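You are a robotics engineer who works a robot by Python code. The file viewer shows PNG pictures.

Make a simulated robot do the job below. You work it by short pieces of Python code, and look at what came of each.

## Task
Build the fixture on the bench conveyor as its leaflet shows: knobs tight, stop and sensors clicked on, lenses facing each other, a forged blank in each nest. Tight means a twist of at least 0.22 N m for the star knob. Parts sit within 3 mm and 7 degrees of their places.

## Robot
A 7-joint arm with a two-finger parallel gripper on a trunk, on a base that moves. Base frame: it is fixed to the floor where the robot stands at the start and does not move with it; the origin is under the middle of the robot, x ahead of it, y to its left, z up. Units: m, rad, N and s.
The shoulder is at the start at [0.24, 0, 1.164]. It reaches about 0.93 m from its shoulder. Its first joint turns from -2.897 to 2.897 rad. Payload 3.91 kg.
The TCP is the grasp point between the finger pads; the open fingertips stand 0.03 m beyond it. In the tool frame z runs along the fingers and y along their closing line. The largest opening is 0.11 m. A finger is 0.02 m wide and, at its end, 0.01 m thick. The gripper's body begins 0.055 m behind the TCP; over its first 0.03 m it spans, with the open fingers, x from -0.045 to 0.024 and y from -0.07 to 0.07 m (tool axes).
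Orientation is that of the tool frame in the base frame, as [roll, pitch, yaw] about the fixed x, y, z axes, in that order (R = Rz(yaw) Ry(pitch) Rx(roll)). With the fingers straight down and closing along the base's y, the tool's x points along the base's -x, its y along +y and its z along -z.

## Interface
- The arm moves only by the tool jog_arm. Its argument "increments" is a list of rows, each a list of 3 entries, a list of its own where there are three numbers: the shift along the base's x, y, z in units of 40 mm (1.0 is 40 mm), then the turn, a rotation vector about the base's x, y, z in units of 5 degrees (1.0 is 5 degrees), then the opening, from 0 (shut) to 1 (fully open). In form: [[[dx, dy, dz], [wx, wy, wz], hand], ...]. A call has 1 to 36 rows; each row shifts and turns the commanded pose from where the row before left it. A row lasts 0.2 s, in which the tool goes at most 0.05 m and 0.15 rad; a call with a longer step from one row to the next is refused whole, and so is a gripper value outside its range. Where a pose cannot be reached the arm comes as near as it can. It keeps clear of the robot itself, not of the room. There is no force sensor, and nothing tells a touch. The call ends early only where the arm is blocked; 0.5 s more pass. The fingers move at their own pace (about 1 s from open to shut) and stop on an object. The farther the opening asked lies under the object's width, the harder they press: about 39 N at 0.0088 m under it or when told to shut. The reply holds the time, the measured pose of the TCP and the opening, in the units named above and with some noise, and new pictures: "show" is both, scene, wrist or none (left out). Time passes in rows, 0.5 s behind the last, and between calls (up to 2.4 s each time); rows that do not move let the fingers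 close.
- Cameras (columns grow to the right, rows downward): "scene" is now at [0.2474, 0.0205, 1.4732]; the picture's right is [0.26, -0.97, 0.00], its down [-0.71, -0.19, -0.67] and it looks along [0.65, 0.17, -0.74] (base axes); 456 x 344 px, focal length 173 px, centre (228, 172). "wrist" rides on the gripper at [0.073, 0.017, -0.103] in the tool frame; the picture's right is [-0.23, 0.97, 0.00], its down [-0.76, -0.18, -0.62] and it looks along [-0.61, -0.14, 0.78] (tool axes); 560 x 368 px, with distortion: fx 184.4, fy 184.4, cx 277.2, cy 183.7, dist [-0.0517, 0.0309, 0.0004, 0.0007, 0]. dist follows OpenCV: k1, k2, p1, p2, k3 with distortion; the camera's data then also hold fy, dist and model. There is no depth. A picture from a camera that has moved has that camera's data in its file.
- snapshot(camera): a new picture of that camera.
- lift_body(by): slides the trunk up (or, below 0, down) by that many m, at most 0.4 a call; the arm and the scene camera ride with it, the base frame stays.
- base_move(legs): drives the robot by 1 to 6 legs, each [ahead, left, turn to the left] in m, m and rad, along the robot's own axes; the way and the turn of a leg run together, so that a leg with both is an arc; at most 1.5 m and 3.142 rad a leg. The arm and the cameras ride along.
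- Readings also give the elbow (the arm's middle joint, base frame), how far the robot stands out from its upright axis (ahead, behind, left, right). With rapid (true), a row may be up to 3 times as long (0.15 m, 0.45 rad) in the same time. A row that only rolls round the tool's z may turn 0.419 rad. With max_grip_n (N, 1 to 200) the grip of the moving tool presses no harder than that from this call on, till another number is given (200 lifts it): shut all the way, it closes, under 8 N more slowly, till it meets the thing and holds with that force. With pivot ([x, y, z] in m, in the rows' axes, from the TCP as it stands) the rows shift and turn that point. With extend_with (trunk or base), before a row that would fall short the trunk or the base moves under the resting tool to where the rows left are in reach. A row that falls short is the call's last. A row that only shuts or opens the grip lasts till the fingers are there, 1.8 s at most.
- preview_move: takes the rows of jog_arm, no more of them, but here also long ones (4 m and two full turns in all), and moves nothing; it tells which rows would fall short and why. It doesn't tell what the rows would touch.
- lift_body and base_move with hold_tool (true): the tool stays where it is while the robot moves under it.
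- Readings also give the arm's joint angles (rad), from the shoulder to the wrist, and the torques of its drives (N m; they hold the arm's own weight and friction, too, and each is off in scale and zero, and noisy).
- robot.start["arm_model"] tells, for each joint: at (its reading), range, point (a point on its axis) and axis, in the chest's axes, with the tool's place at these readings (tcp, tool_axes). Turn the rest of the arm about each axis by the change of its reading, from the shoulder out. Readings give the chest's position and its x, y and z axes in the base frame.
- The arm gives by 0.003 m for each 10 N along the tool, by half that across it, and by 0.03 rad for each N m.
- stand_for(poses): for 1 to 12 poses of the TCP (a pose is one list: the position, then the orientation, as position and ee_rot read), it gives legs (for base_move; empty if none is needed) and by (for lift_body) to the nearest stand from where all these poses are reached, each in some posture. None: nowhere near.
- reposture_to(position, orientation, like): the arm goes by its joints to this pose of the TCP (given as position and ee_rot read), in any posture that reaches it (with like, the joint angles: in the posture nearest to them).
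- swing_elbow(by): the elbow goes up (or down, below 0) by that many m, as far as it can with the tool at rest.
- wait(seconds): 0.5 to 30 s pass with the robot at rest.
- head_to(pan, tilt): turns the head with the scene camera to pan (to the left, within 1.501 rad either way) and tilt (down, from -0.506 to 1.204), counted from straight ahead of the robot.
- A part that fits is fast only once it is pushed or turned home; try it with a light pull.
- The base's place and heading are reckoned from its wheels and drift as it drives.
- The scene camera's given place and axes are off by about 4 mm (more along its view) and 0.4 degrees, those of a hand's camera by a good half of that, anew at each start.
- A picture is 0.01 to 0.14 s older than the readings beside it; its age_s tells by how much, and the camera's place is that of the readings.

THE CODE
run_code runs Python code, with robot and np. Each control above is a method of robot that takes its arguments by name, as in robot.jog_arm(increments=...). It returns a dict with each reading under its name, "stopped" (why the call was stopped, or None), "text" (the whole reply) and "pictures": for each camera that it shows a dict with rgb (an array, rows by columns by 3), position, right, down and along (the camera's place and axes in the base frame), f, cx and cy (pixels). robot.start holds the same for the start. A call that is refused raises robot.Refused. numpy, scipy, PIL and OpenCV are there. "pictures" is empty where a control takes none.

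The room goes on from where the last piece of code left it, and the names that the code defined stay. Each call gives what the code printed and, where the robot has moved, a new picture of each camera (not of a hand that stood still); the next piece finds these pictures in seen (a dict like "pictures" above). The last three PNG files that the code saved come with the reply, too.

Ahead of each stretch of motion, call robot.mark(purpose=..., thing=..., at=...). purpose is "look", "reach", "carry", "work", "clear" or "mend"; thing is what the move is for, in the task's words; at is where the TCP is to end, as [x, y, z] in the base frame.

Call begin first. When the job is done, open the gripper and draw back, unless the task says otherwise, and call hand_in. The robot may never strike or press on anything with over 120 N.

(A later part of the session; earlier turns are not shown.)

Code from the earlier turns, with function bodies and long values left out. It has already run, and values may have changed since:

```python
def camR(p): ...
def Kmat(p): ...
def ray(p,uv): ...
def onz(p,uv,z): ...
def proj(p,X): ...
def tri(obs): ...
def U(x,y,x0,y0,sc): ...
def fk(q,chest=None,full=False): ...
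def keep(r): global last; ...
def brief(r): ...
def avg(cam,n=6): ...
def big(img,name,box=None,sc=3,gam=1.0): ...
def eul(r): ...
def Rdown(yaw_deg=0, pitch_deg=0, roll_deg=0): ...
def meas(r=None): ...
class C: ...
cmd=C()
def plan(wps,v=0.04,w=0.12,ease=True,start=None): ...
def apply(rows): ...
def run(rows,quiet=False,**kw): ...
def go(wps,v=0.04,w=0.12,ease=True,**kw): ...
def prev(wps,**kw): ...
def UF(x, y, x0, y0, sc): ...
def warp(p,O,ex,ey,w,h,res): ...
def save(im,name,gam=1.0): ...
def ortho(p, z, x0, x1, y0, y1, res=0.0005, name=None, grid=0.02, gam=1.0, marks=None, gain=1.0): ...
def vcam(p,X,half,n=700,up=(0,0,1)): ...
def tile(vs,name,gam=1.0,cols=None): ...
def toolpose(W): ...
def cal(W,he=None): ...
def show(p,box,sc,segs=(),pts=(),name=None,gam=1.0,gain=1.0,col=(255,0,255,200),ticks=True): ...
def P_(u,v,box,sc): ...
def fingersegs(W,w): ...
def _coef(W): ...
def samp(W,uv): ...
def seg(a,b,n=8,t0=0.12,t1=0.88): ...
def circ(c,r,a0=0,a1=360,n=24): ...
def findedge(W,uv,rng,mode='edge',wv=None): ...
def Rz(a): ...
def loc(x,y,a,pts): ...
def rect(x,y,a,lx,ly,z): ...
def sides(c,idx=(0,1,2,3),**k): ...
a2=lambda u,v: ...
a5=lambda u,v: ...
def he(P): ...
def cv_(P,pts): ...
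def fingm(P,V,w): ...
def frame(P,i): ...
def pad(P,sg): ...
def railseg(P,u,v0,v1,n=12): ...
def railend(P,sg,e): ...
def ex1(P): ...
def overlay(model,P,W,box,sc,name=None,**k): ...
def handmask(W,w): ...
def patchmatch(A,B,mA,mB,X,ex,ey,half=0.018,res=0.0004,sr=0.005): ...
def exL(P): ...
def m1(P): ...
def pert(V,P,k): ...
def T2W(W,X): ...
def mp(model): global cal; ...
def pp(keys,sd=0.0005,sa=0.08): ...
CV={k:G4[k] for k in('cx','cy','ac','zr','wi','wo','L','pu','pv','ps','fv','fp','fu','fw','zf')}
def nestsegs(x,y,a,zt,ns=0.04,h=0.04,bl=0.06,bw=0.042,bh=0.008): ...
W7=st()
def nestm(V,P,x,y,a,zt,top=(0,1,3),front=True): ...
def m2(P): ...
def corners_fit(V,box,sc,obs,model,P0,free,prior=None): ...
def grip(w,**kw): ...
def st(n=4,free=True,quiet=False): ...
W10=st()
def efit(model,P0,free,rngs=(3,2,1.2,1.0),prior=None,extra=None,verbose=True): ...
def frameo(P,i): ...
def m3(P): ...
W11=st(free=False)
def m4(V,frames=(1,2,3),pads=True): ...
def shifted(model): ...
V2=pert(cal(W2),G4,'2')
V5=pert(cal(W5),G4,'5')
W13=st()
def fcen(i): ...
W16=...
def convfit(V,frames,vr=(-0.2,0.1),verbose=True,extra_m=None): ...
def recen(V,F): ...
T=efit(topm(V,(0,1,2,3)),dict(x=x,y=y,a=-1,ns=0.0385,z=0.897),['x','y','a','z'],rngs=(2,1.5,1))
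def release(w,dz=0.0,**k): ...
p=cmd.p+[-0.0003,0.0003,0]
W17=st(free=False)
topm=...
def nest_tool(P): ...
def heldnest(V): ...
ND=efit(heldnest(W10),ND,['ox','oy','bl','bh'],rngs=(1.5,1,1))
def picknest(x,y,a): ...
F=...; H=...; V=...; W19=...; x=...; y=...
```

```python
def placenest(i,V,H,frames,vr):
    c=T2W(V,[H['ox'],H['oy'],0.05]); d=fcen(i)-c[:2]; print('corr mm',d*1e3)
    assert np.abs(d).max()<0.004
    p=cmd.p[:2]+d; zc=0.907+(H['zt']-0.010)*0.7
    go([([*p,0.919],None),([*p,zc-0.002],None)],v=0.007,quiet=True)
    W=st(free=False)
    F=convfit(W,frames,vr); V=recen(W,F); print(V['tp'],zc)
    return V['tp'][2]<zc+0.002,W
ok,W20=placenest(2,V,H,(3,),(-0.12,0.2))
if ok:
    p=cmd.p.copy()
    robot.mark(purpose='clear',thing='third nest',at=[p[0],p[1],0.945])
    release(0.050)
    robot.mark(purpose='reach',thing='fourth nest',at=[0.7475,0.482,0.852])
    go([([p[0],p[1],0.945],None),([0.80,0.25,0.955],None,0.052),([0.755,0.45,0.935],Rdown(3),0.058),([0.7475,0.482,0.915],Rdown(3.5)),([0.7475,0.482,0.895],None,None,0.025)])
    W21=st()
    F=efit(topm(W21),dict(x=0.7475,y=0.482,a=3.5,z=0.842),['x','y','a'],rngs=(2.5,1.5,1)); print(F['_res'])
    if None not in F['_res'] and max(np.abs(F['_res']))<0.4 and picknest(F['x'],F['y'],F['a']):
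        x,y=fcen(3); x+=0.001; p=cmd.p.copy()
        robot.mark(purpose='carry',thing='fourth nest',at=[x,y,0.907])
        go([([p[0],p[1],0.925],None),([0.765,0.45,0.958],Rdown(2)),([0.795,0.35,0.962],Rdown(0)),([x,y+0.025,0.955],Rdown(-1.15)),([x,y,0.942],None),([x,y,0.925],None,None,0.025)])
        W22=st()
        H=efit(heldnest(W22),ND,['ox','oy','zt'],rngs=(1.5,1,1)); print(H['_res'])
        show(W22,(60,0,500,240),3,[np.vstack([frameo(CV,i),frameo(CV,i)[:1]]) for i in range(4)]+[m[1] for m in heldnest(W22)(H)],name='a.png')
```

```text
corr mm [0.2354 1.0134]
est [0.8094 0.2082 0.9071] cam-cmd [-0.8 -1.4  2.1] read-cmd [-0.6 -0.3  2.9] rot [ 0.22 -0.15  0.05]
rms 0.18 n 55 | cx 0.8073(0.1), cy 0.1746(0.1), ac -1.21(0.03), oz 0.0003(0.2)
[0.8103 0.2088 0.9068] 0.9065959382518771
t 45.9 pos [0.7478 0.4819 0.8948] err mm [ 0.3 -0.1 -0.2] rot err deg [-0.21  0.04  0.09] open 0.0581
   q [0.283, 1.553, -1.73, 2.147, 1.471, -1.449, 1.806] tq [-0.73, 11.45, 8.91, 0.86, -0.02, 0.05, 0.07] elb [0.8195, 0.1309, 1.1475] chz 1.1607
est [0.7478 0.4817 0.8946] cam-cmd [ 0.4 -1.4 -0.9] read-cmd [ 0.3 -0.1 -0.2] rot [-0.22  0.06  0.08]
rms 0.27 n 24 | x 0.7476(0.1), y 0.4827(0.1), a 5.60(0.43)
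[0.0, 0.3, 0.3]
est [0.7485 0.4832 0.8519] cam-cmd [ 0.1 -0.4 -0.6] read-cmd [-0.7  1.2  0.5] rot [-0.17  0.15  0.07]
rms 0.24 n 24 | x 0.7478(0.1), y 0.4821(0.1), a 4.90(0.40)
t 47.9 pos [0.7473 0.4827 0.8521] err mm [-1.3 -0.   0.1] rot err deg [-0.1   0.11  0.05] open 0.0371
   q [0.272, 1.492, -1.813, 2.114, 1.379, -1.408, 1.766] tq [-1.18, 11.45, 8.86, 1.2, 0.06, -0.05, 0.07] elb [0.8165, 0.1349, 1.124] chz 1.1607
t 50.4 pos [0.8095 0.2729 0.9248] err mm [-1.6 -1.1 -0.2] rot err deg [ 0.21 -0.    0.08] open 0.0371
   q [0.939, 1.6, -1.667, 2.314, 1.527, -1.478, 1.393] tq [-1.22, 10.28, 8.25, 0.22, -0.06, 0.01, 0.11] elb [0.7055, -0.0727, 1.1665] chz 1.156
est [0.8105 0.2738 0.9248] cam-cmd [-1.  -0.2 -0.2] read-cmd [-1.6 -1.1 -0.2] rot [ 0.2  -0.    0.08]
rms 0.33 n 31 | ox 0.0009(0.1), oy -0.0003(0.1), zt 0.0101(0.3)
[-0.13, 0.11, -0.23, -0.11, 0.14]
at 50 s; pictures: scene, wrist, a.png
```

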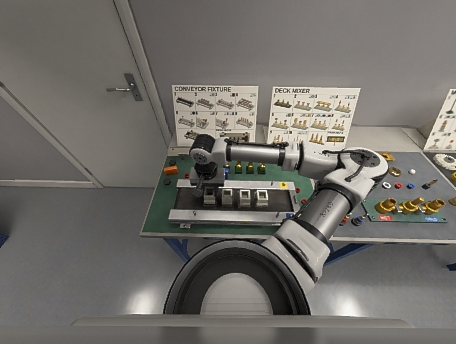

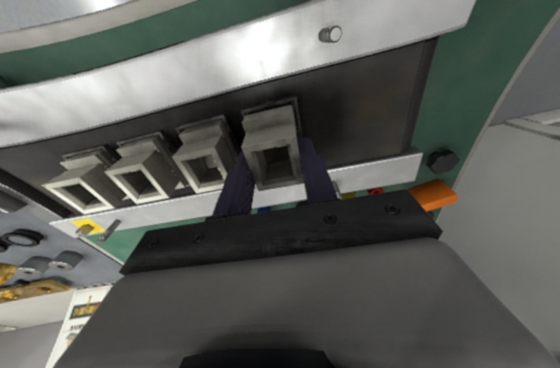

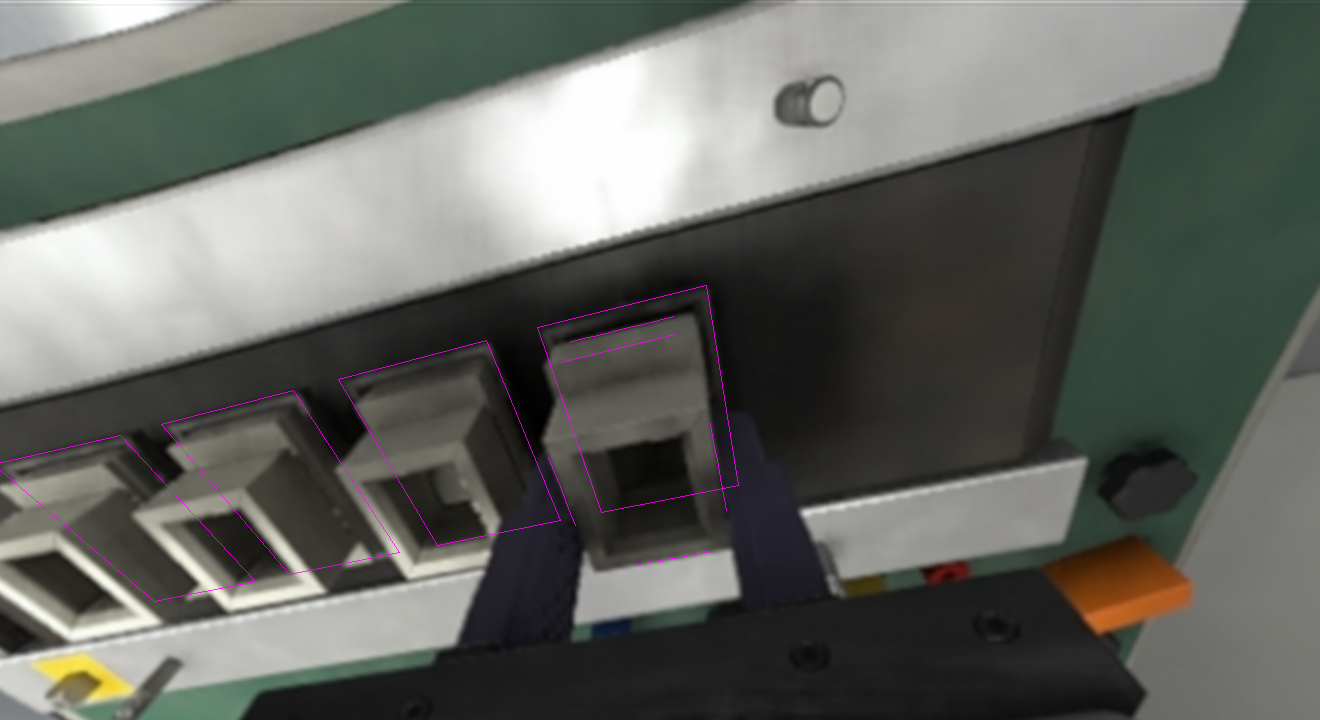

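```python
def mk(V):
    def f(P):
        fo=frameo(P,3)
        return [(V,railseg(P,-P['wi'],-0.1,0.22,24)),(V,railseg(P,P['wi'],0.15,0.22,8)),(V,railseg(P,P['wo'],0.17,0.23,6)),(V,railend(P,1,1)),(V,railend(P,-1,1)),(V,seg(fo[2],fo[3]))]
    return f
F=efit(shifted(mk(W22)),{**CV,'oz':0},['cx','cy','ac','oz'],rngs=(2,1.2,1,1)); print(F['_res'])
V=recen(W22,F); print(V['tp'])
c=T2W(V,[H['ox'],H['oy'],0.05]); d=fcen(3)-c[:2]; print(d*1e3)
p=cmd.p[:2]+d
assert np.abs(d).max()<0.003
go([([*p,0.919],None),([*p,0.905],None)],v=0.007,quiet=True)
W23=st(free=False)
F=efit(shifted(mk(W23)),{**CV,'oz':0},['cx','cy','ac','oz'],rngs=(2,1.2,1,1)); print(F['_res'],recen(W23,F)['tp'])
# spacers and the other parts from the earlier pictures
I1=ortho(V2,0.813,0.89,1.07,0.18,0.53,0.0003,'a.png',grid=0.02); 
I1=ortho(V5,0.813,0.79,0.92,-0.15,-0.07,0.0002,grid=0.01); I2=ortho(W13,0.813,0.79,0.92,-0.15,-0.07,0.0002,grid=0.01); tile([I1,I2],'b.png')
```

```text
rms 0.17 n 53 | cx 0.8089(0.1), cy 0.1754(0.2), ac -1.12(0.03), oz 0.0008(0.2)
[0.0, 0.13, -0.17, 0.1, 0.27, 0.0]
[0.8099 0.2736 0.9241]
[1.241  0.5036]
est [0.8116 0.2745 0.9071] cam-cmd [-0.9  0.2  2.3] read-cmd [-0.6 -0.2  1.9] rot [-0.04  0.11 -0.01]
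rms 0.12 n 48 | cx 0.8075(0.1), cy 0.1756(0.2), ac -1.16(0.03), oz -0.0004(0.2)
[0.05, 0.05, -0.1, 0.09, 0.52, -0.1] [0.8123 0.2742 0.9075]
at 51 s; pictures: scene, wrist, a.png, b.png
```

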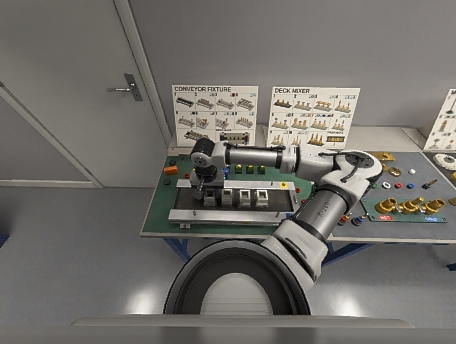

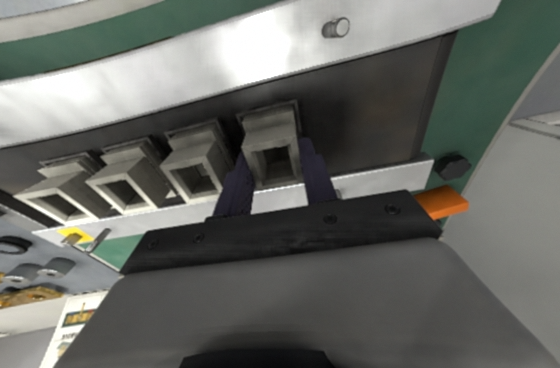

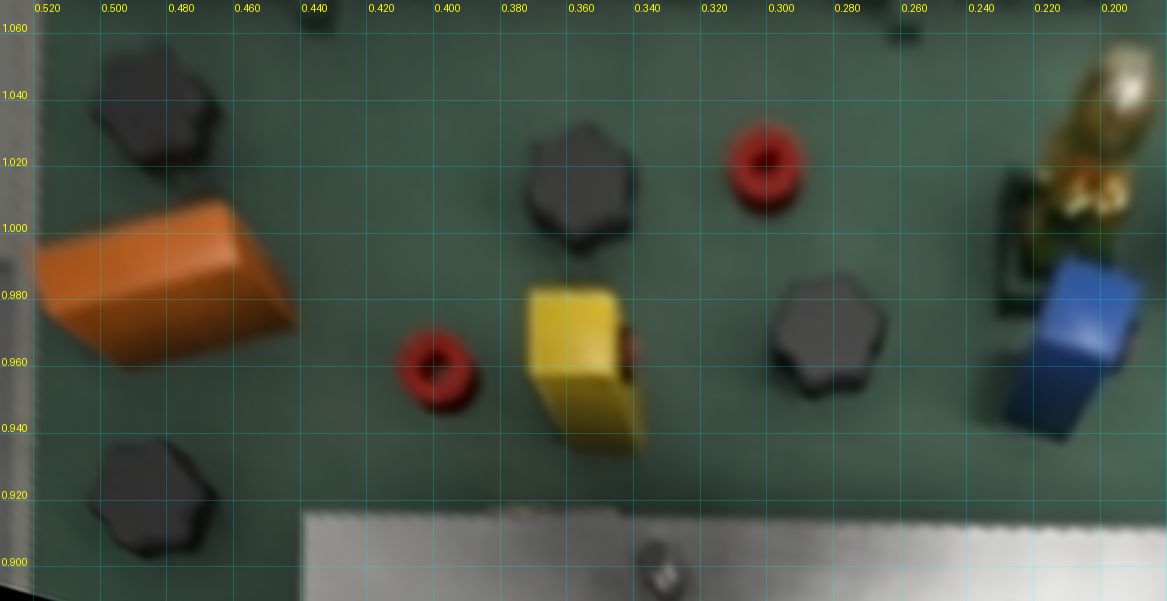

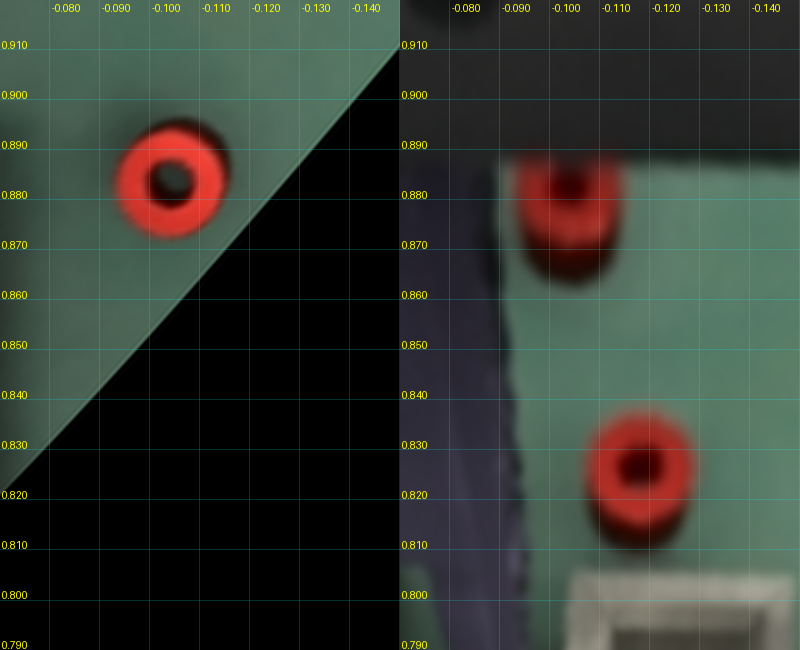

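```python
def locate(V,verbose=False):
    return V
RV={}
RV['10']=W10
for k,W,fr_,vr in(('11',W11,(1,2,3),(-0.2,0.1)),('16',W16,(2,3),(-0.2,0.1)),('17',W17,(2,3),(-0.2,0.1)),('19',W19,(3,),(-0.12,0.2)),('20',W20,(3,),(-0.12,0.2))):
    RV[k]=recen(W,convfit(W,fr_,vr,False))
for k,W in(('22',W22),('23',W23)): RV[k]=recen(W,efit(shifted(mk(W)),{**CV,'oz':0},['cx','cy','ac','oz'],rngs=(2,1.2,1,1),verbose=False))
ST=dict(su=0.0695,sv=0.152,sr=0.004,zs=0.893,rt=0.003)
def studxy(P,a,b): return cv_(P,[[a*P['su'],b*P['sv'],0]])[0][:2]
def cylsil(V,c,r,z0,z1,n=6):
    d=np.array(c[:2])-V['position'][:2]; L=np.linalg.norm(d); d/=L; nn=np.array([-d[1],d[0]]); b=r/L
    return [seg([*(np.array(c[:2])+r*(sg*np.sqrt(1-b*b)*nn-b*d)),z0],[*(np.array(c[:2])+r*(sg*np.sqrt(1-b*b)*nn-b*d)),z1],n,0,1) for sg in(1,-1)]
def crop3(V,X,hw,sc,segs=(),pts=(),**k):
    u=proj(V,X).round().astype(int); return show(V,(u[0]-hw,u[1]-hw,u[0]+hw,u[1]+hw),sc,segs,pts,**k)
P={**CV,**ST}; ims=[]
for V,a,b in((RV['10'],-1,-1),(RV['16'],-1,-1),(RV['22'],-1,1),(RV['23'],-1,1),(V5,1,-1),(W7,1,-1),(RV['16'],1,1),(RV['19'],1,1)):
    c=studxy(P,a,b)
    ims.append(crop3(V,[*c,0.88],25,8,[circ([*c,0.893],0.003),circ([*c,0.8615],0.004)]))
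tile(ims,'a.png',cols=4)
```

```text
at 51 s; pictures: a.png
```

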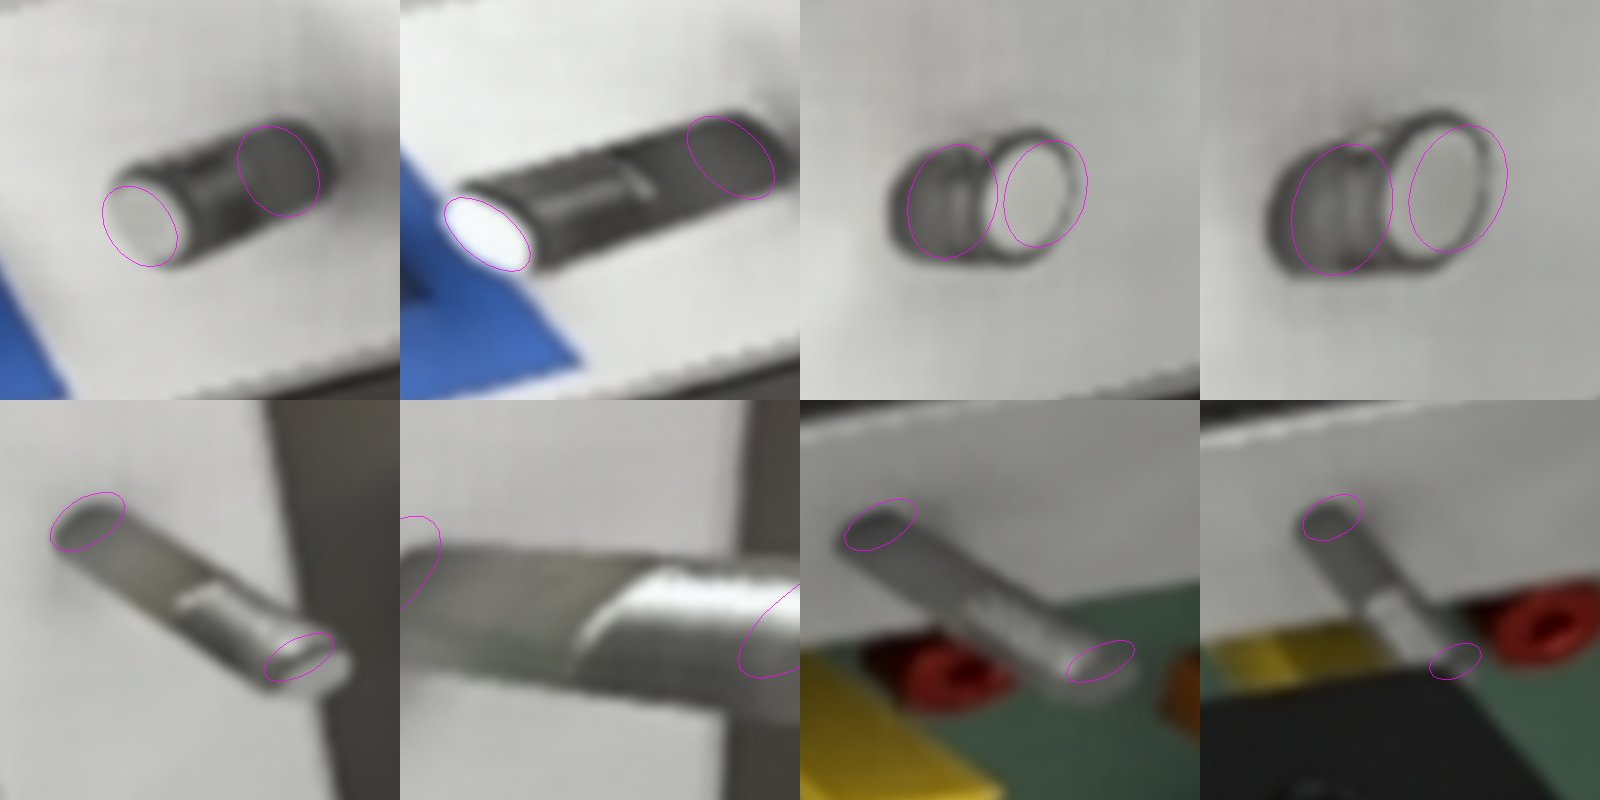

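```python
def ms(P):
    o=[]
    for V,a,b in((RV['10'],-1,-1),(RV['11'],-1,-1),(RV['16'],-1,-1),(RV['17'],-1,-1),(RV['19'],-1,-1),(V5,1,-1),(RV['16'],1,1),(RV['19'],1,1),(RV['19'],-1,1),(RV['22'],1,-1),(RV['22'],-1,1),(RV['23'],-1,1)):
        c=studxy(P,a,b)
        o+=[(V,x) for x in cylsil(V,c,P['sr'],0.864,0.872)]
        d=V['position'][:2]-c; an=np.degrees(np.arctan2(d[1],d[0]))
        o+=[(V,circ([*c,P['zr']],P['sr'],an-60,an+60,8))]
        if a<0 and not(V is RV['19']): o+=[(V,circ([*c,P['zs']],P['rt'],an-70,an+70,10))]
    return o
P={**CV,**ST,'su':0.070,'sv':0.1508,'zs':0.8945}
P=efit(ms,P,['su','sv','sr','zs','rt'],rngs=(1.5,1,1)); print(P['_res'])
ST={k:P[k] for k in ST}; P={**CV,**ST}; ims=[]
for V,a,b in((RV['10'],-1,-1),(RV['16'],-1,-1),(RV['22'],-1,1),(RV['23'],-1,1),(V5,1,-1),(RV['22'],1,-1),(RV['16'],1,1),(RV['19'],1,1)):
    c=studxy(P,a,b)
    ims.append(crop3(V,[*c,0.88],25,6,[circ([*c,P['zs']],P['rt']),circ([*c,0.8615],P['sr'])]))
tile(ims,'a.png',cols=4)
print([studxy(P,a,b) for a in(1,-1) for b in(1,-1)])
```

```text
rms 0.33 n 289 | su 0.0697(0.0), sv 0.1500(0.0), sr 0.0039(0.0), zs 0.8947(0.1), rt 0.0029(0.1)
[-0.21, -0.24, -0.04, 0.1, 0.09, 0.12, 0.02, 0.3, -0.06, 0.26, -0.29, -0.11, -0.01, 0.31, -0.39, -0.01, 0.24, 0.51, -0.29, 0.3, 0.36, -0.5, -0.15, -0.09, 0.71, 0.1, 0.01, 0.61, None, 0.06, 0.62, 0.34, 0.8, 0.05, 0.09, -0.19, 0.12, 0.06, 0.48, 0.01, -0.28, -0.08]
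[array([0.8808, 0.324 ]), array([0.8751, 0.024 ]), array([0.7414, 0.3266]), array([0.7358, 0.0266])]
at 51 s; pictures: a.png
```

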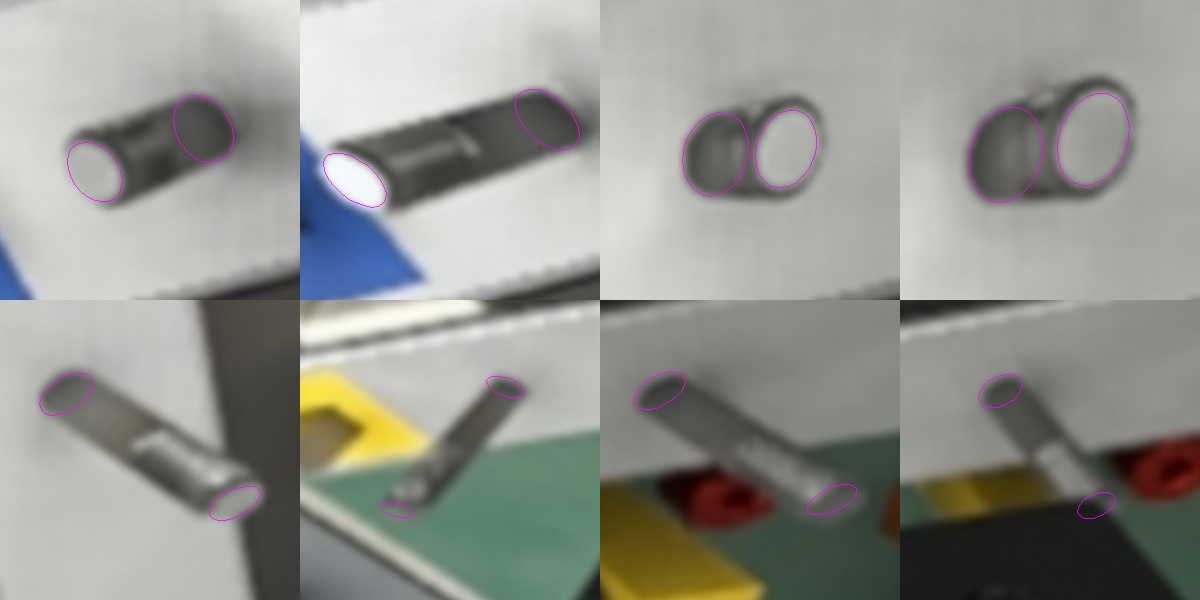

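```python
ST['su']=0.0698; CV.update(ST)
p=cmd.p.copy()
robot.mark(purpose='clear',thing='fourth nest',at=[p[0],p[1],0.945])
release(0.050)
robot.mark(purpose='reach',thing='red spacer',at=[0.960,0.399,0.833])
go([([p[0],p[1],0.945],None),([0.85,0.31,0.955],Rdown(10),0.045),([0.945,0.388,0.935],Rdown(42),0.036),([0.960,0.399,0.905],Rdown(45)),([0.960,0.399,0.875],None,None,0.025)])
W24=st()
RW=(1,-1,0)
def spm(V):
    def f(P):
        c=[P['x'],P['y']]; d=V['position'][:2]-c; an=np.degrees(np.arctan2(d[1],d[0]))
        return [(V,circ([*c,P['z']],P['R'],an+95,an+265,16),'edge',RW),(V,circ([*c,P['z']],P['R'],an-70,an+70,12),'edge',(1,0,0)),(V,circ([*c,P['z']],P['r'],0,340,18),'edge',(1,0,0))]
    return f
F=efit(spm(W24),dict(x=0.960,y=0.399,z=0.813,R=0.011,r=0.0047),['x','y','R','r'],rngs=(2.5,1.5,1)); print(F['_res'])
overlay(spm(W24),F,W24,(200,60,360,200),7,'a.png');
```

```text
t 55.2 pos [0.9586 0.3991 0.8774] err mm [-1.4  0.1  2.4] rot err deg [-0.02  0.06 -0.22] open 0.0356
   q [0.438, 1.501, -1.716, 1.649, 1.491, -1.433, 0.436] tq [-0.93, 14.91, 9.91, 0.68, -0.02, -0.04, 0.12] elb [0.8039, 0.0769, 1.1337] chz 1.1649
est [0.9593 0.3993 0.8761] cam-cmd [-1.2  0.1  1.5] read-cmd [-1.4  0.1  2.4] rot [ 0.01  0.01 -0.17]
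rms 0.28 n 45 | x 0.9600(0.1), y 0.4002(0.1), R 0.0109(0.1), r 0.0044(0.1)
[0.0, 0.06, -0.01]
at 55 s; pictures: scene, wrist, a.png
```

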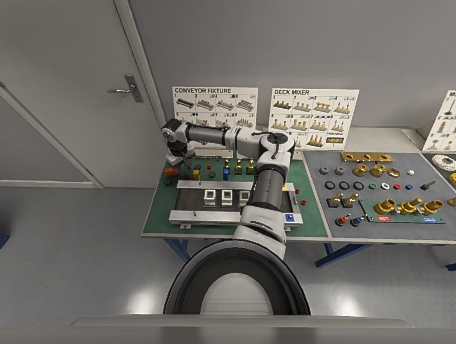

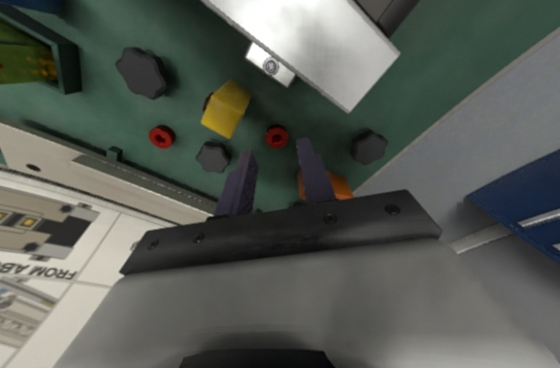

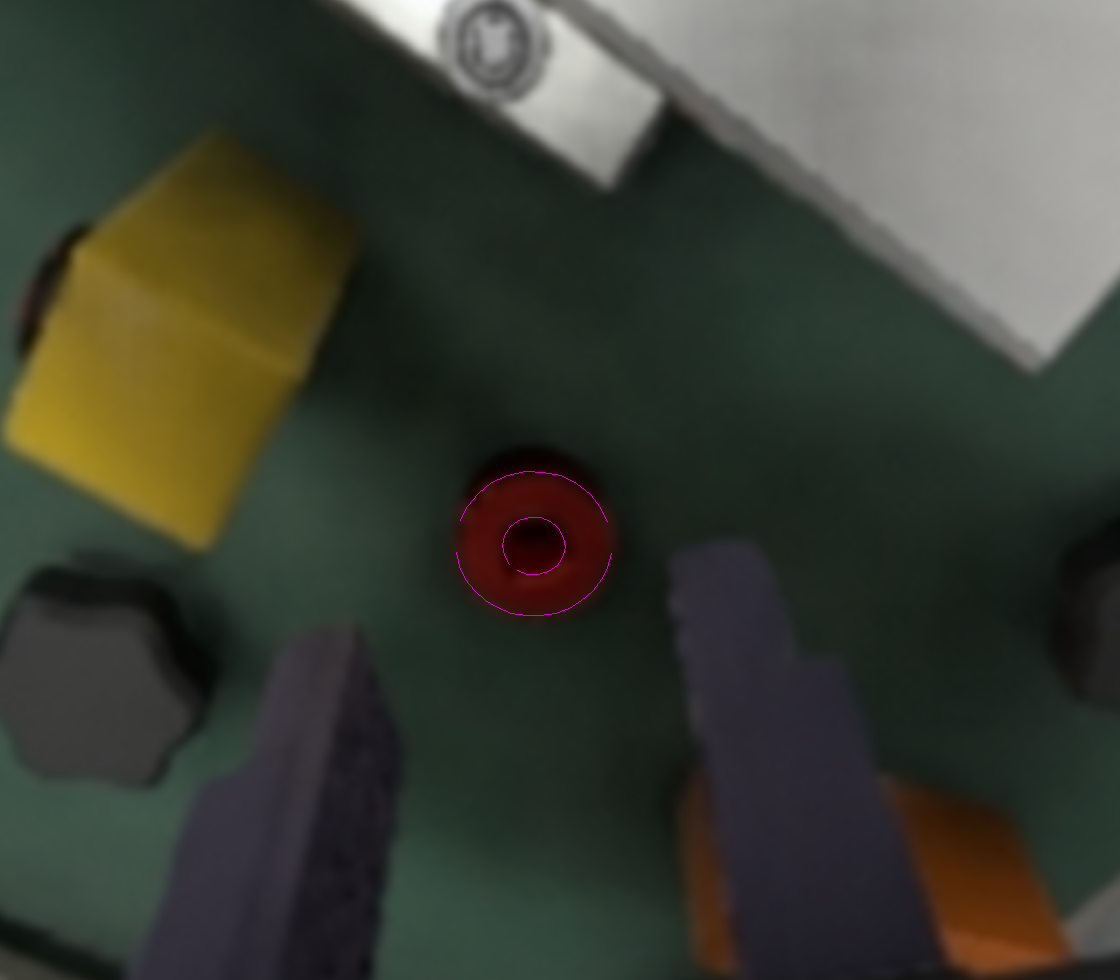

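```python
go([([0.9603,0.400,0.855],None),([0.9603,0.400,0.834],None)],v=0.018,quiet=True)
W25=st()
SP=dict(x=0.960,y=0.400,z=0.813,R=0.011,r=0.0045)
F=efit(spm(W25),SP,['x','y','z'],rngs=(2.5,1.5,1)); print(F['_res'])
if abs(F['x']-0.960)<0.003 and abs(F['y']-0.4)<0.003:
    grip(0.0); W26=st()
    tile([overlay(spm(W25),F,W25,(225,110,325,200),7,gam=0.7),show(W26,(225,110,325,200),7,gam=0.7)],'a.png')
```

```text
est [0.9592 0.4002 0.8342] cam-cmd [-1.8 -0.5  0.4] read-cmd [-2.4  0.4  0.7] rot [ 0.03  0.02 -0.16]
rms 0.29 n 45 | x 0.9605(0.4), y 0.4002(0.2), z 0.8131(0.7)
[-0.01, -0.09, 0.01]
t 57.2 pos [0.9579 0.4005 0.8347] err mm [-2.4  0.5  0.7] rot err deg [-0.02  0.06 -0.22] open 0.0206
   q [0.428, 1.436, -1.759, 1.618, 1.426, -1.391, 0.431] tq [-1.21, 14.37, 9.55, 0.73, 0.05, -0.05, 0.07] elb [0.8021, 0.0801, 1.1096] chz 1.1649
est [0.9592 0.4002 0.8342] cam-cmd [-1.8 -0.4  0.4] read-cmd [-2.4  0.5  0.7] rot [ 0.03  0.02 -0.15]
at 57 s; pictures: scene, wrist, a.png
```

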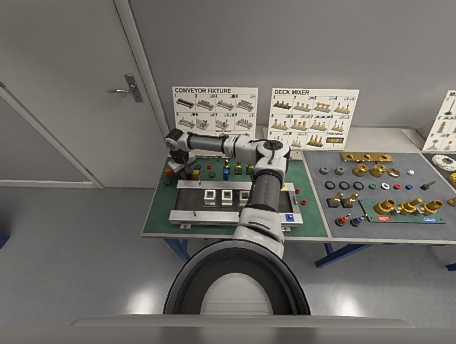

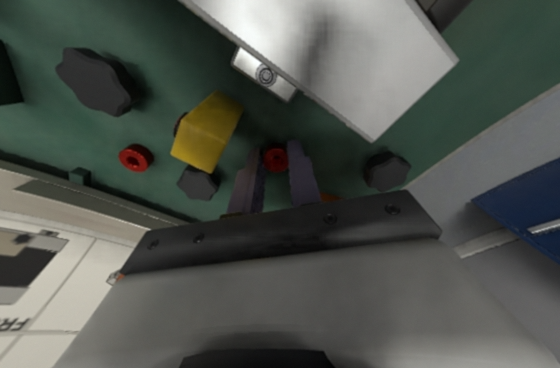

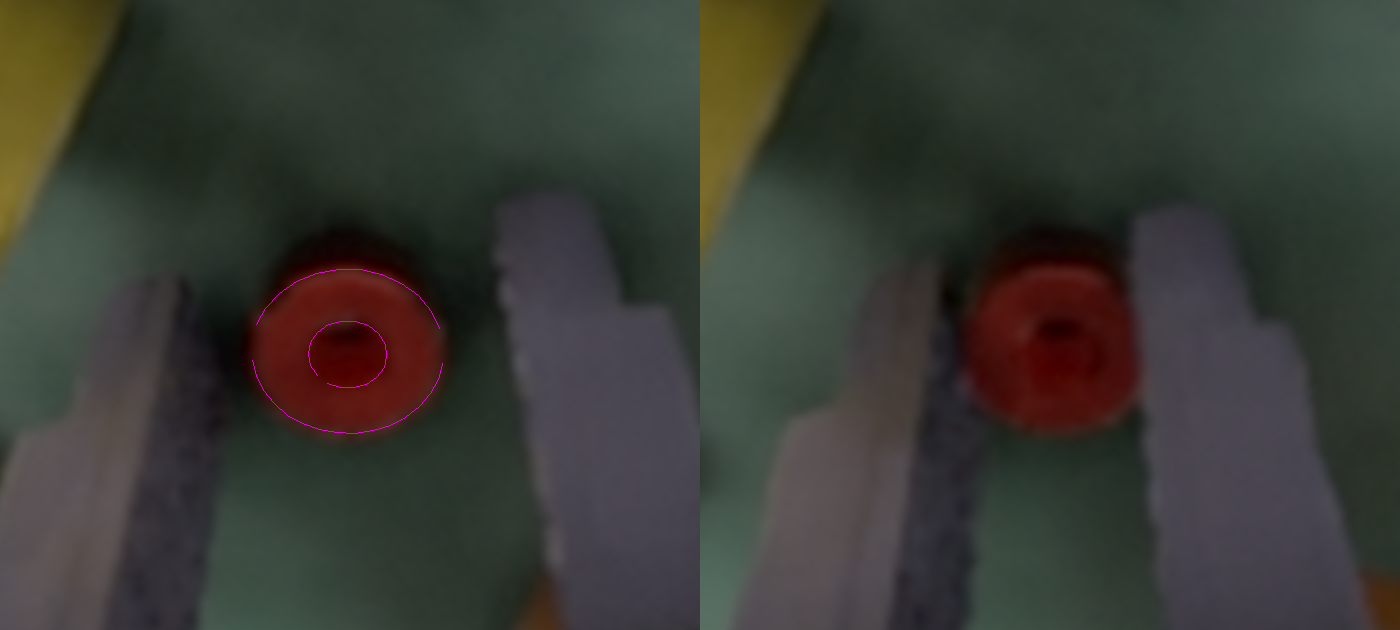

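```python
c=studxy(CV,1,1)
robot.mark(purpose='carry',thing='red spacer',at=[*c,0.895])
go([([0.960,0.400,0.89],None),([0.945,0.385,0.935],None),([0.90,0.343,0.948],None),([*c,0.946],None),([*c,0.938],None,None,0.02)])
W27=st()
def heldsp(V):
    def f(P):
        an=np.degrees(np.arctan2(0.018,0.075)); c=[P['ox'],P['oy']]
        return [(V,T2W(V,circ([*c,P['zt']],P['R'],an+130,an+250,14)),'edge',RW),(V,T2W(V,circ([*c,P['zt']],P['R'],an-55,an+40,10)),'edge',(1,0,0)),(V,T2W(V,circ([*c,P['zt']+P['h']],P['R'],an-50,an+35,10)))]
    return f
HS=dict(ox=-0.001,oy=0,zt=0.021,R=0.011,h=0.012)
H=efit(heldsp(W27),HS,['ox','oy','h'],rngs=(2,1.2,1)); print(H['_res'])
def studm(V,a,b,zmax=0.875,rails=()):
    def f(P):
        c=studxy(P,a,b); d=V['position'][:2]-c; an=np.degrees(np.arctan2(d[1],d[0]))
        return [(V,x) for x in cylsil(V,c,P['sr'],P['zr']+0.002,zmax)]+[(V,circ([*c,P['zr']],P['sr'],an-70,an+70,10))]+[(V,railseg(P,P[k]*sg,v0,v1,14)) if k!='end' else (V,railend(P,sg,v0)) for k,sg,v0,v1 in rails]
    return f
show(W27,(0,0,560,240),3,[m[1] for m in studm(W27,1,1)(CV)]+[m[1] for m in heldsp(W27)(H)],name='a.png')
show(W27,(235,105,315,185),10,[m[1] for m in studm(W27,1,1)(CV)]+[m[1] for m in heldsp(W27)(H)],name='b.png');
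```

```text
t 59.0 pos [0.8805 0.3233 0.9394] err mm [-0.4 -0.7  1.4] rot err deg [-0.02  0.06 -0.22] open 0.0206
   q [0.73, 1.574, -1.635, 2.046, 1.543, -1.513, 0.532] tq [-1.52, 12.64, 9.38, -0.06, 0.12, -0.15, 0.05] elb [0.7564, -0.0185, 1.1669] chz 1.1676
est [0.8808 0.3235 0.9388] cam-cmd [-0.3 -1.5  1.6] read-cmd [-0.4 -0.7  1.4] rot [-0.01  0.04 -0.18]
rms 0.35 n 33 | ox -0.0003(0.1), oy 0.0003(0.1), h 0.0086(0.3)
[-0.2, -0.35, 0.0]
at 59 s; pictures: scene, wrist, a.png, b.png
```

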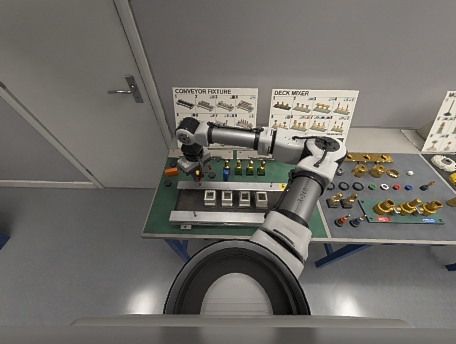

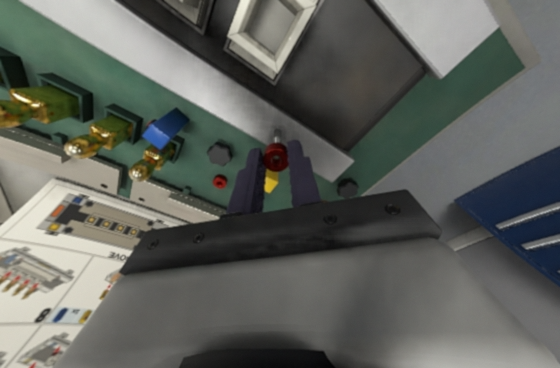

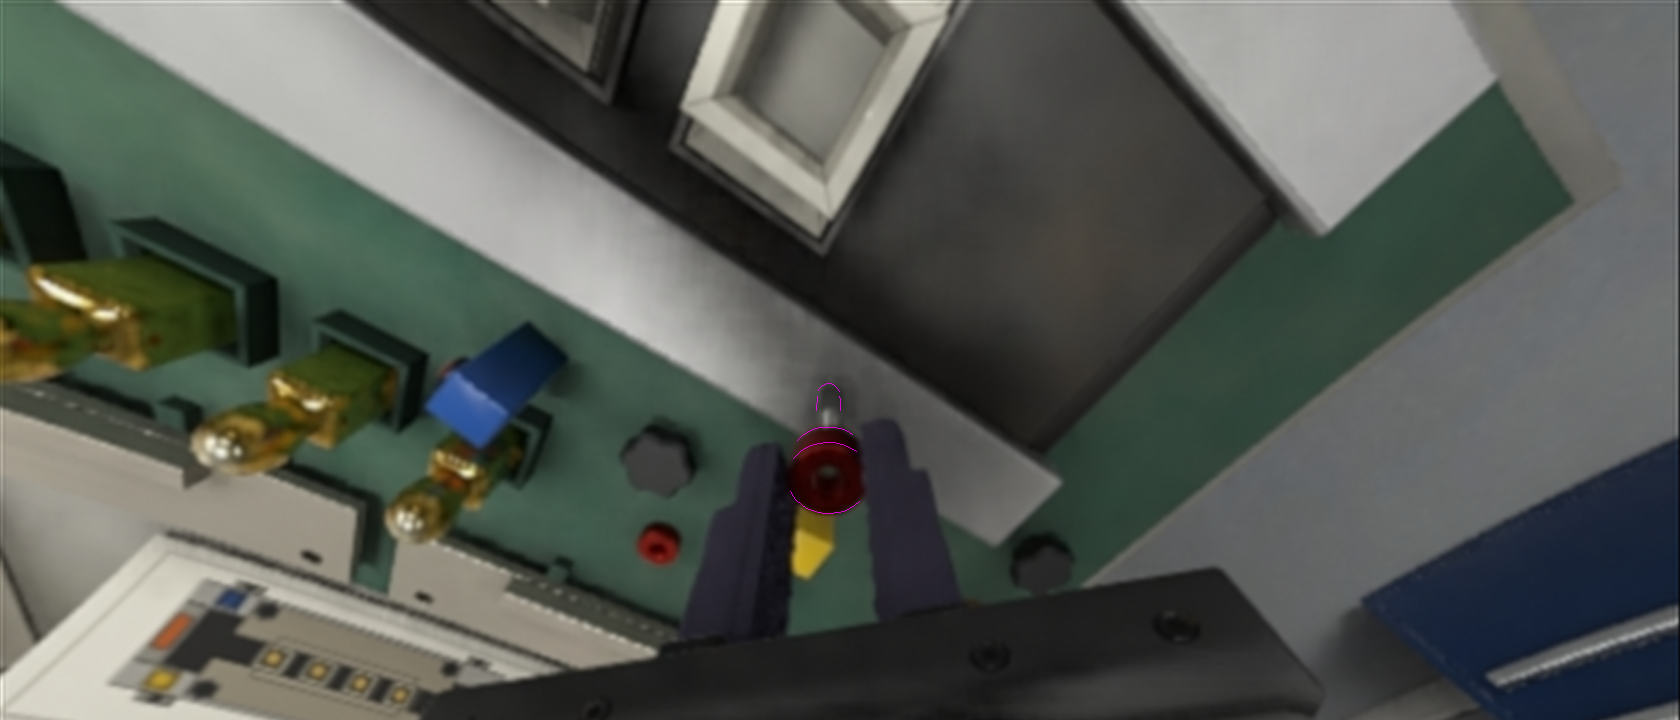

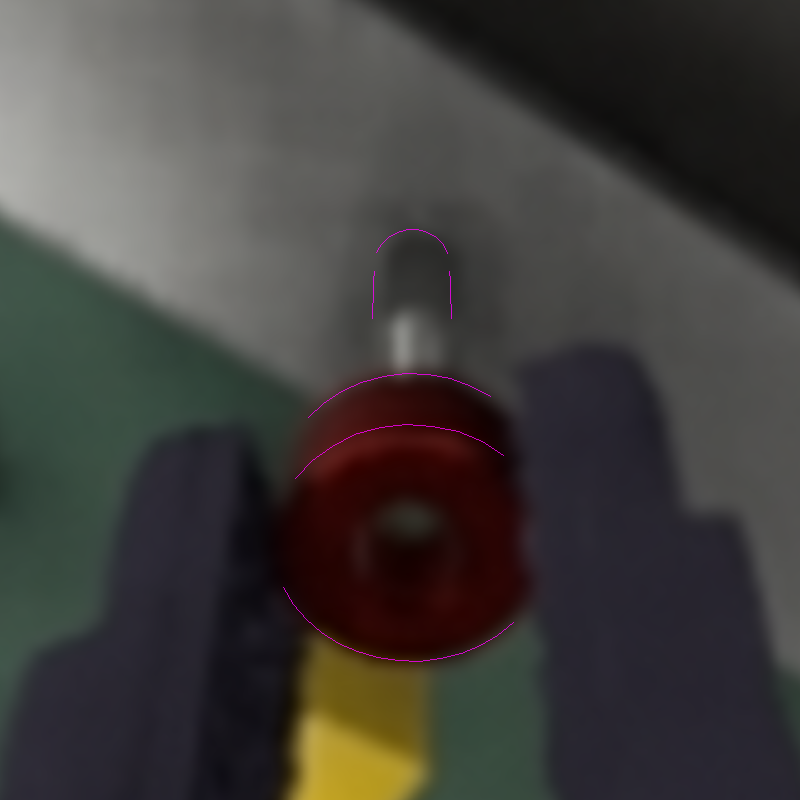

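```python
def cloc(V,model,verbose=True,rngs=(2,1.2,1,1)):
    F=efit(shifted(model),{**CV,'oz':0},['cx','cy','ac','oz'],rngs=rngs,verbose=verbose,prior={'cx':(CV['cx'],0.002),'cy':(CV['cy'],0.002),'oz':(0,0.0015),'ac':(CV['ac'],0.2)})
    V2_=recen(V,F)
    if verbose: print('  res',F['_res'],'tcp',V2_['tp'],'-cmd',((V2_['tp']-V['raw'].get('cmdp',V['tp']))*1e3).round(1))
    return V2_
CV['ac']=-1.1
m=studm(W27,1,1,rails=[('wi',1,0.0,0.13),('wi',1,0.14,0.22),('wo',1,0.0,0.13),('end',1,1,0),('end',-1,1,0)])
V=cloc(W27,m)
# stud alone
def studfree(V,zmax=0.875):
    def f(P):
        c=np.array([P['x'],P['y']]); d=V['position'][:2]-c; an=np.degrees(np.arctan2(d[1],d[0]))
        return [(V,x) for x in cylsil(V,c,0.0039,CV['zr']+0.002,zmax)]+[(V,circ([*c,CV['zr']],0.0039,an-70,an+70,10))]
    return f
c=studxy(CV,1,1); F=efit(studfree(V),dict(x=c[0],y=c[1]),['x','y'],rngs=(1.5,1)); print(c)
for ox in(-0.0003,-0.0009): print(c-T2W(V,[ox,0.0002,0.03])[:2])
```

```text
rms 0.23 n 77 | cx 0.8082(0.1), cy 0.1768(0.2), ac -1.11(0.04), oz -0.0013(0.3)
  res [0.02, -0.18, 0.05, -0.0, -0.0, 0.16, -0.01, -0.09] tcp [0.8809 0.322  0.9401] -cmd [-0.  -2.   2.1]
rms 0.15 n 19 | x 0.8811(0.1), y 0.3238(0.1)
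[0.881  0.3239]
[0.0001 0.0016]
[-0.0004  0.0012]
at 59 s; pictures: none, as the robot has not moved
```

```python
p=cmd.p[:2]+[-0.0001,0.0014]
go([([*p,0.932],None),([*p,0.920],None)],v=0.007)
W28=st(free=False)
def railsm(V,rails): return lambda P:[(V,railseg(P,P[k]*sg,v0,v1,14)) if k!='end' else (V,railend(P,sg,v0)) for k,sg,v0,v1 in rails]
RFL=[('wi',1,0.0,0.13),('wi',1,0.14,0.22),('wo',1,0.0,0.13),('end',1,1,0),('end',-1,1,0)]
V=cloc(W28,railsm(W28,RFL))
H2=efit(heldsp(W28),H,['ox','oy'],rngs=(1.5,1))
if V['tp'][2]<0.9235 and abs(H2['ox']-H['ox'])<0.001:
    go([([*p,0.892],None)],v=0.012)
    W29=st(free=False); V=cloc(W29,railsm(W29,RFL))
    tile([show(W28,(235,105,315,185),7,gam=.7),show(W29,(235,105,315,185),7,gam=.7)],'a.png')
```

```text
t 60.7 pos [0.8785 0.3247 0.921 ] err mm [-2.3 -0.7  1. ] rot err deg [-0.1   0.06 -0.22] open 0.0206
   q [0.724, 1.548, -1.669, 2.04, 1.504, -1.496, 0.538] tq [-2.59, 11.76, 9.6, 0.4, 0.11, 0.51, 0.13] elb [0.7573, -0.0145, 1.1558] chz 1.1676
est [0.879  0.3242 0.9206] cam-cmd [-1.4 -1.8  0.2] read-cmd [-2.3 -0.7  1. ] rot [-0.07  0.05 -0.18]
rms 0.14 n 57 | cx 0.8074(0.2), cy 0.1770(0.4), ac -1.07(0.04), oz -0.0022(0.5)
  res [0.0, -0.03, -0.0, -0.04, -0.0] tcp [0.8799 0.3224 0.9228] -cmd [-0.8 -3.   2.8]
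rms 0.27 n 34 | ox -0.0004(0.1), oy 0.0002(0.1)
t 61.6 pos [0.8788 0.3242 0.8951] err mm [-2.  -1.2  3.1] rot err deg [-0.23  0.02 -0.1 ] open 0.0206
   q [0.719, 1.51, -1.717, 2.03, 1.45, -1.471, 0.536] tq [-2.22, 10.38, 8.29, 0.25, -0.17, 1.06, 0.07] elb [0.7561, -0.0113, 1.141] chz 1.1678
est [0.879  0.3239 0.8946] cam-cmd [-1.6 -1.7  2.2] read-cmd [-2.  -1.2  3.1] rot [-0.18  0.02 -0.13]
rms 0.18 n 50 | cx 0.8078(0.2), cy 0.1774(0.4), ac -1.14(0.04), oz -0.0015(0.4)
  res [-0.1, 0.01, -0.02, 0.0, 0.0] tcp [0.8793 0.3218 0.8962] -cmd [-1.5 -3.6  4.2]
at 62 s; pictures: scene, wrist, a.png
```

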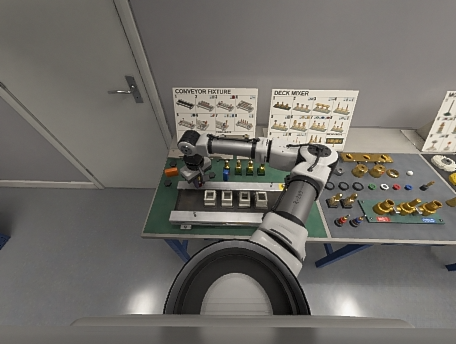

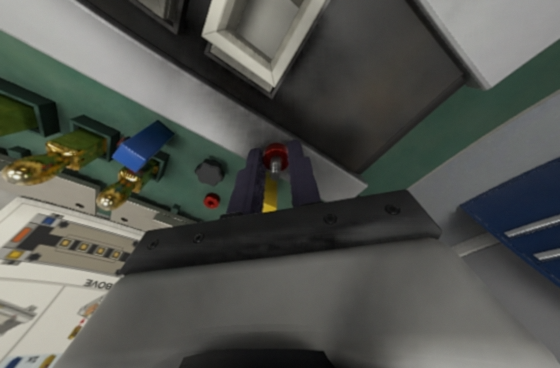

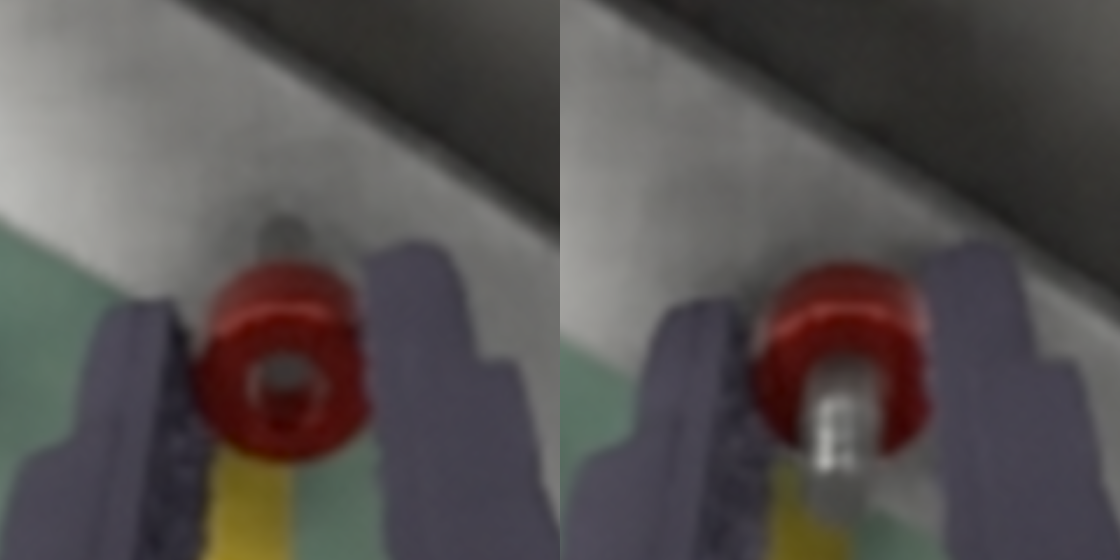

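```python
def cloc(V,model,verbose=True,rngs=(2,1.2,1,1),sz=0.0001):
    F=efit(shifted(model),{**CV,'oz':0},['cx','cy','ac','oz'],rngs=rngs,verbose=verbose,prior={'cx':(CV['cx'],0.002),'cy':(CV['cy'],0.002),'oz':(0,sz),'ac':(CV['ac'],0.2)})
    V2_=recen(V,F)
    if verbose: print('  res',F['_res'],'tcp',V2_['tp'],'-cmd',((V2_['tp']-V['raw'].get('cmdp',V['tp']))*1e3).round(1))
    return V2_
c=studxy(CV,1,1)
for W in(W27,W28,W29):
    V=cloc(W,railsm(W,RFL)); print('   stud in tool',V['tR'].T@(np.array([*c,V['tp'][2]-0.03])-V['tp']))
show(V,(235,115,315,195),10,[circ([*c,0.8947],0.0029),circ([*c,0.8615],0.011),circ([*c,0.8735],0.011),circ([*c,0.8735],0.004)],name='a.png',gam=0.7)
show(V,(0,0,560,240),3,[m[1] for m in railsm(V,RFL)(CV)]+[np.vstack([frameo(CV,3),frameo(CV,3)[:1]])],name='b.png');
```

```text
rms 0.24 n 57 | cx 0.8078(0.1), cy 0.1759(0.1), ac -1.13(0.04), oz -0.0001(0.1)
  res [-0.2, -0.05, 0.35, 0.0, -0.01] tcp [0.8813 0.3229 0.9389] -cmd [ 0.4 -1.   0.9]
   stud in tool [-0.0005  0.0009  0.03  ]
rms 0.25 n 57 | cx 0.8066(0.1), cy 0.1753(0.2), ac -1.13(0.04), oz -0.0001(0.2)
  res [-0.2, -0.01, 0.4, 0.02, 0.01] tcp [0.8806 0.3241 0.9207] -cmd [-0.2 -1.2  0.7]
   stud in tool [-0.0001 -0.0004  0.03  ]
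rms 0.26 n 50 | cx 0.8072(0.2), cy 0.1761(0.3), ac -1.20(0.04), oz -0.0002(0.2)
  res [-0.2, 0.01, 0.2, 0.0, -0.0] tcp [0.8798 0.3232 0.8948] -cmd [-1.  -2.2  2.8]
   stud in tool [-0.0014 -0.0002  0.03  ]
at 62 s; pictures: a.png, b.png
```

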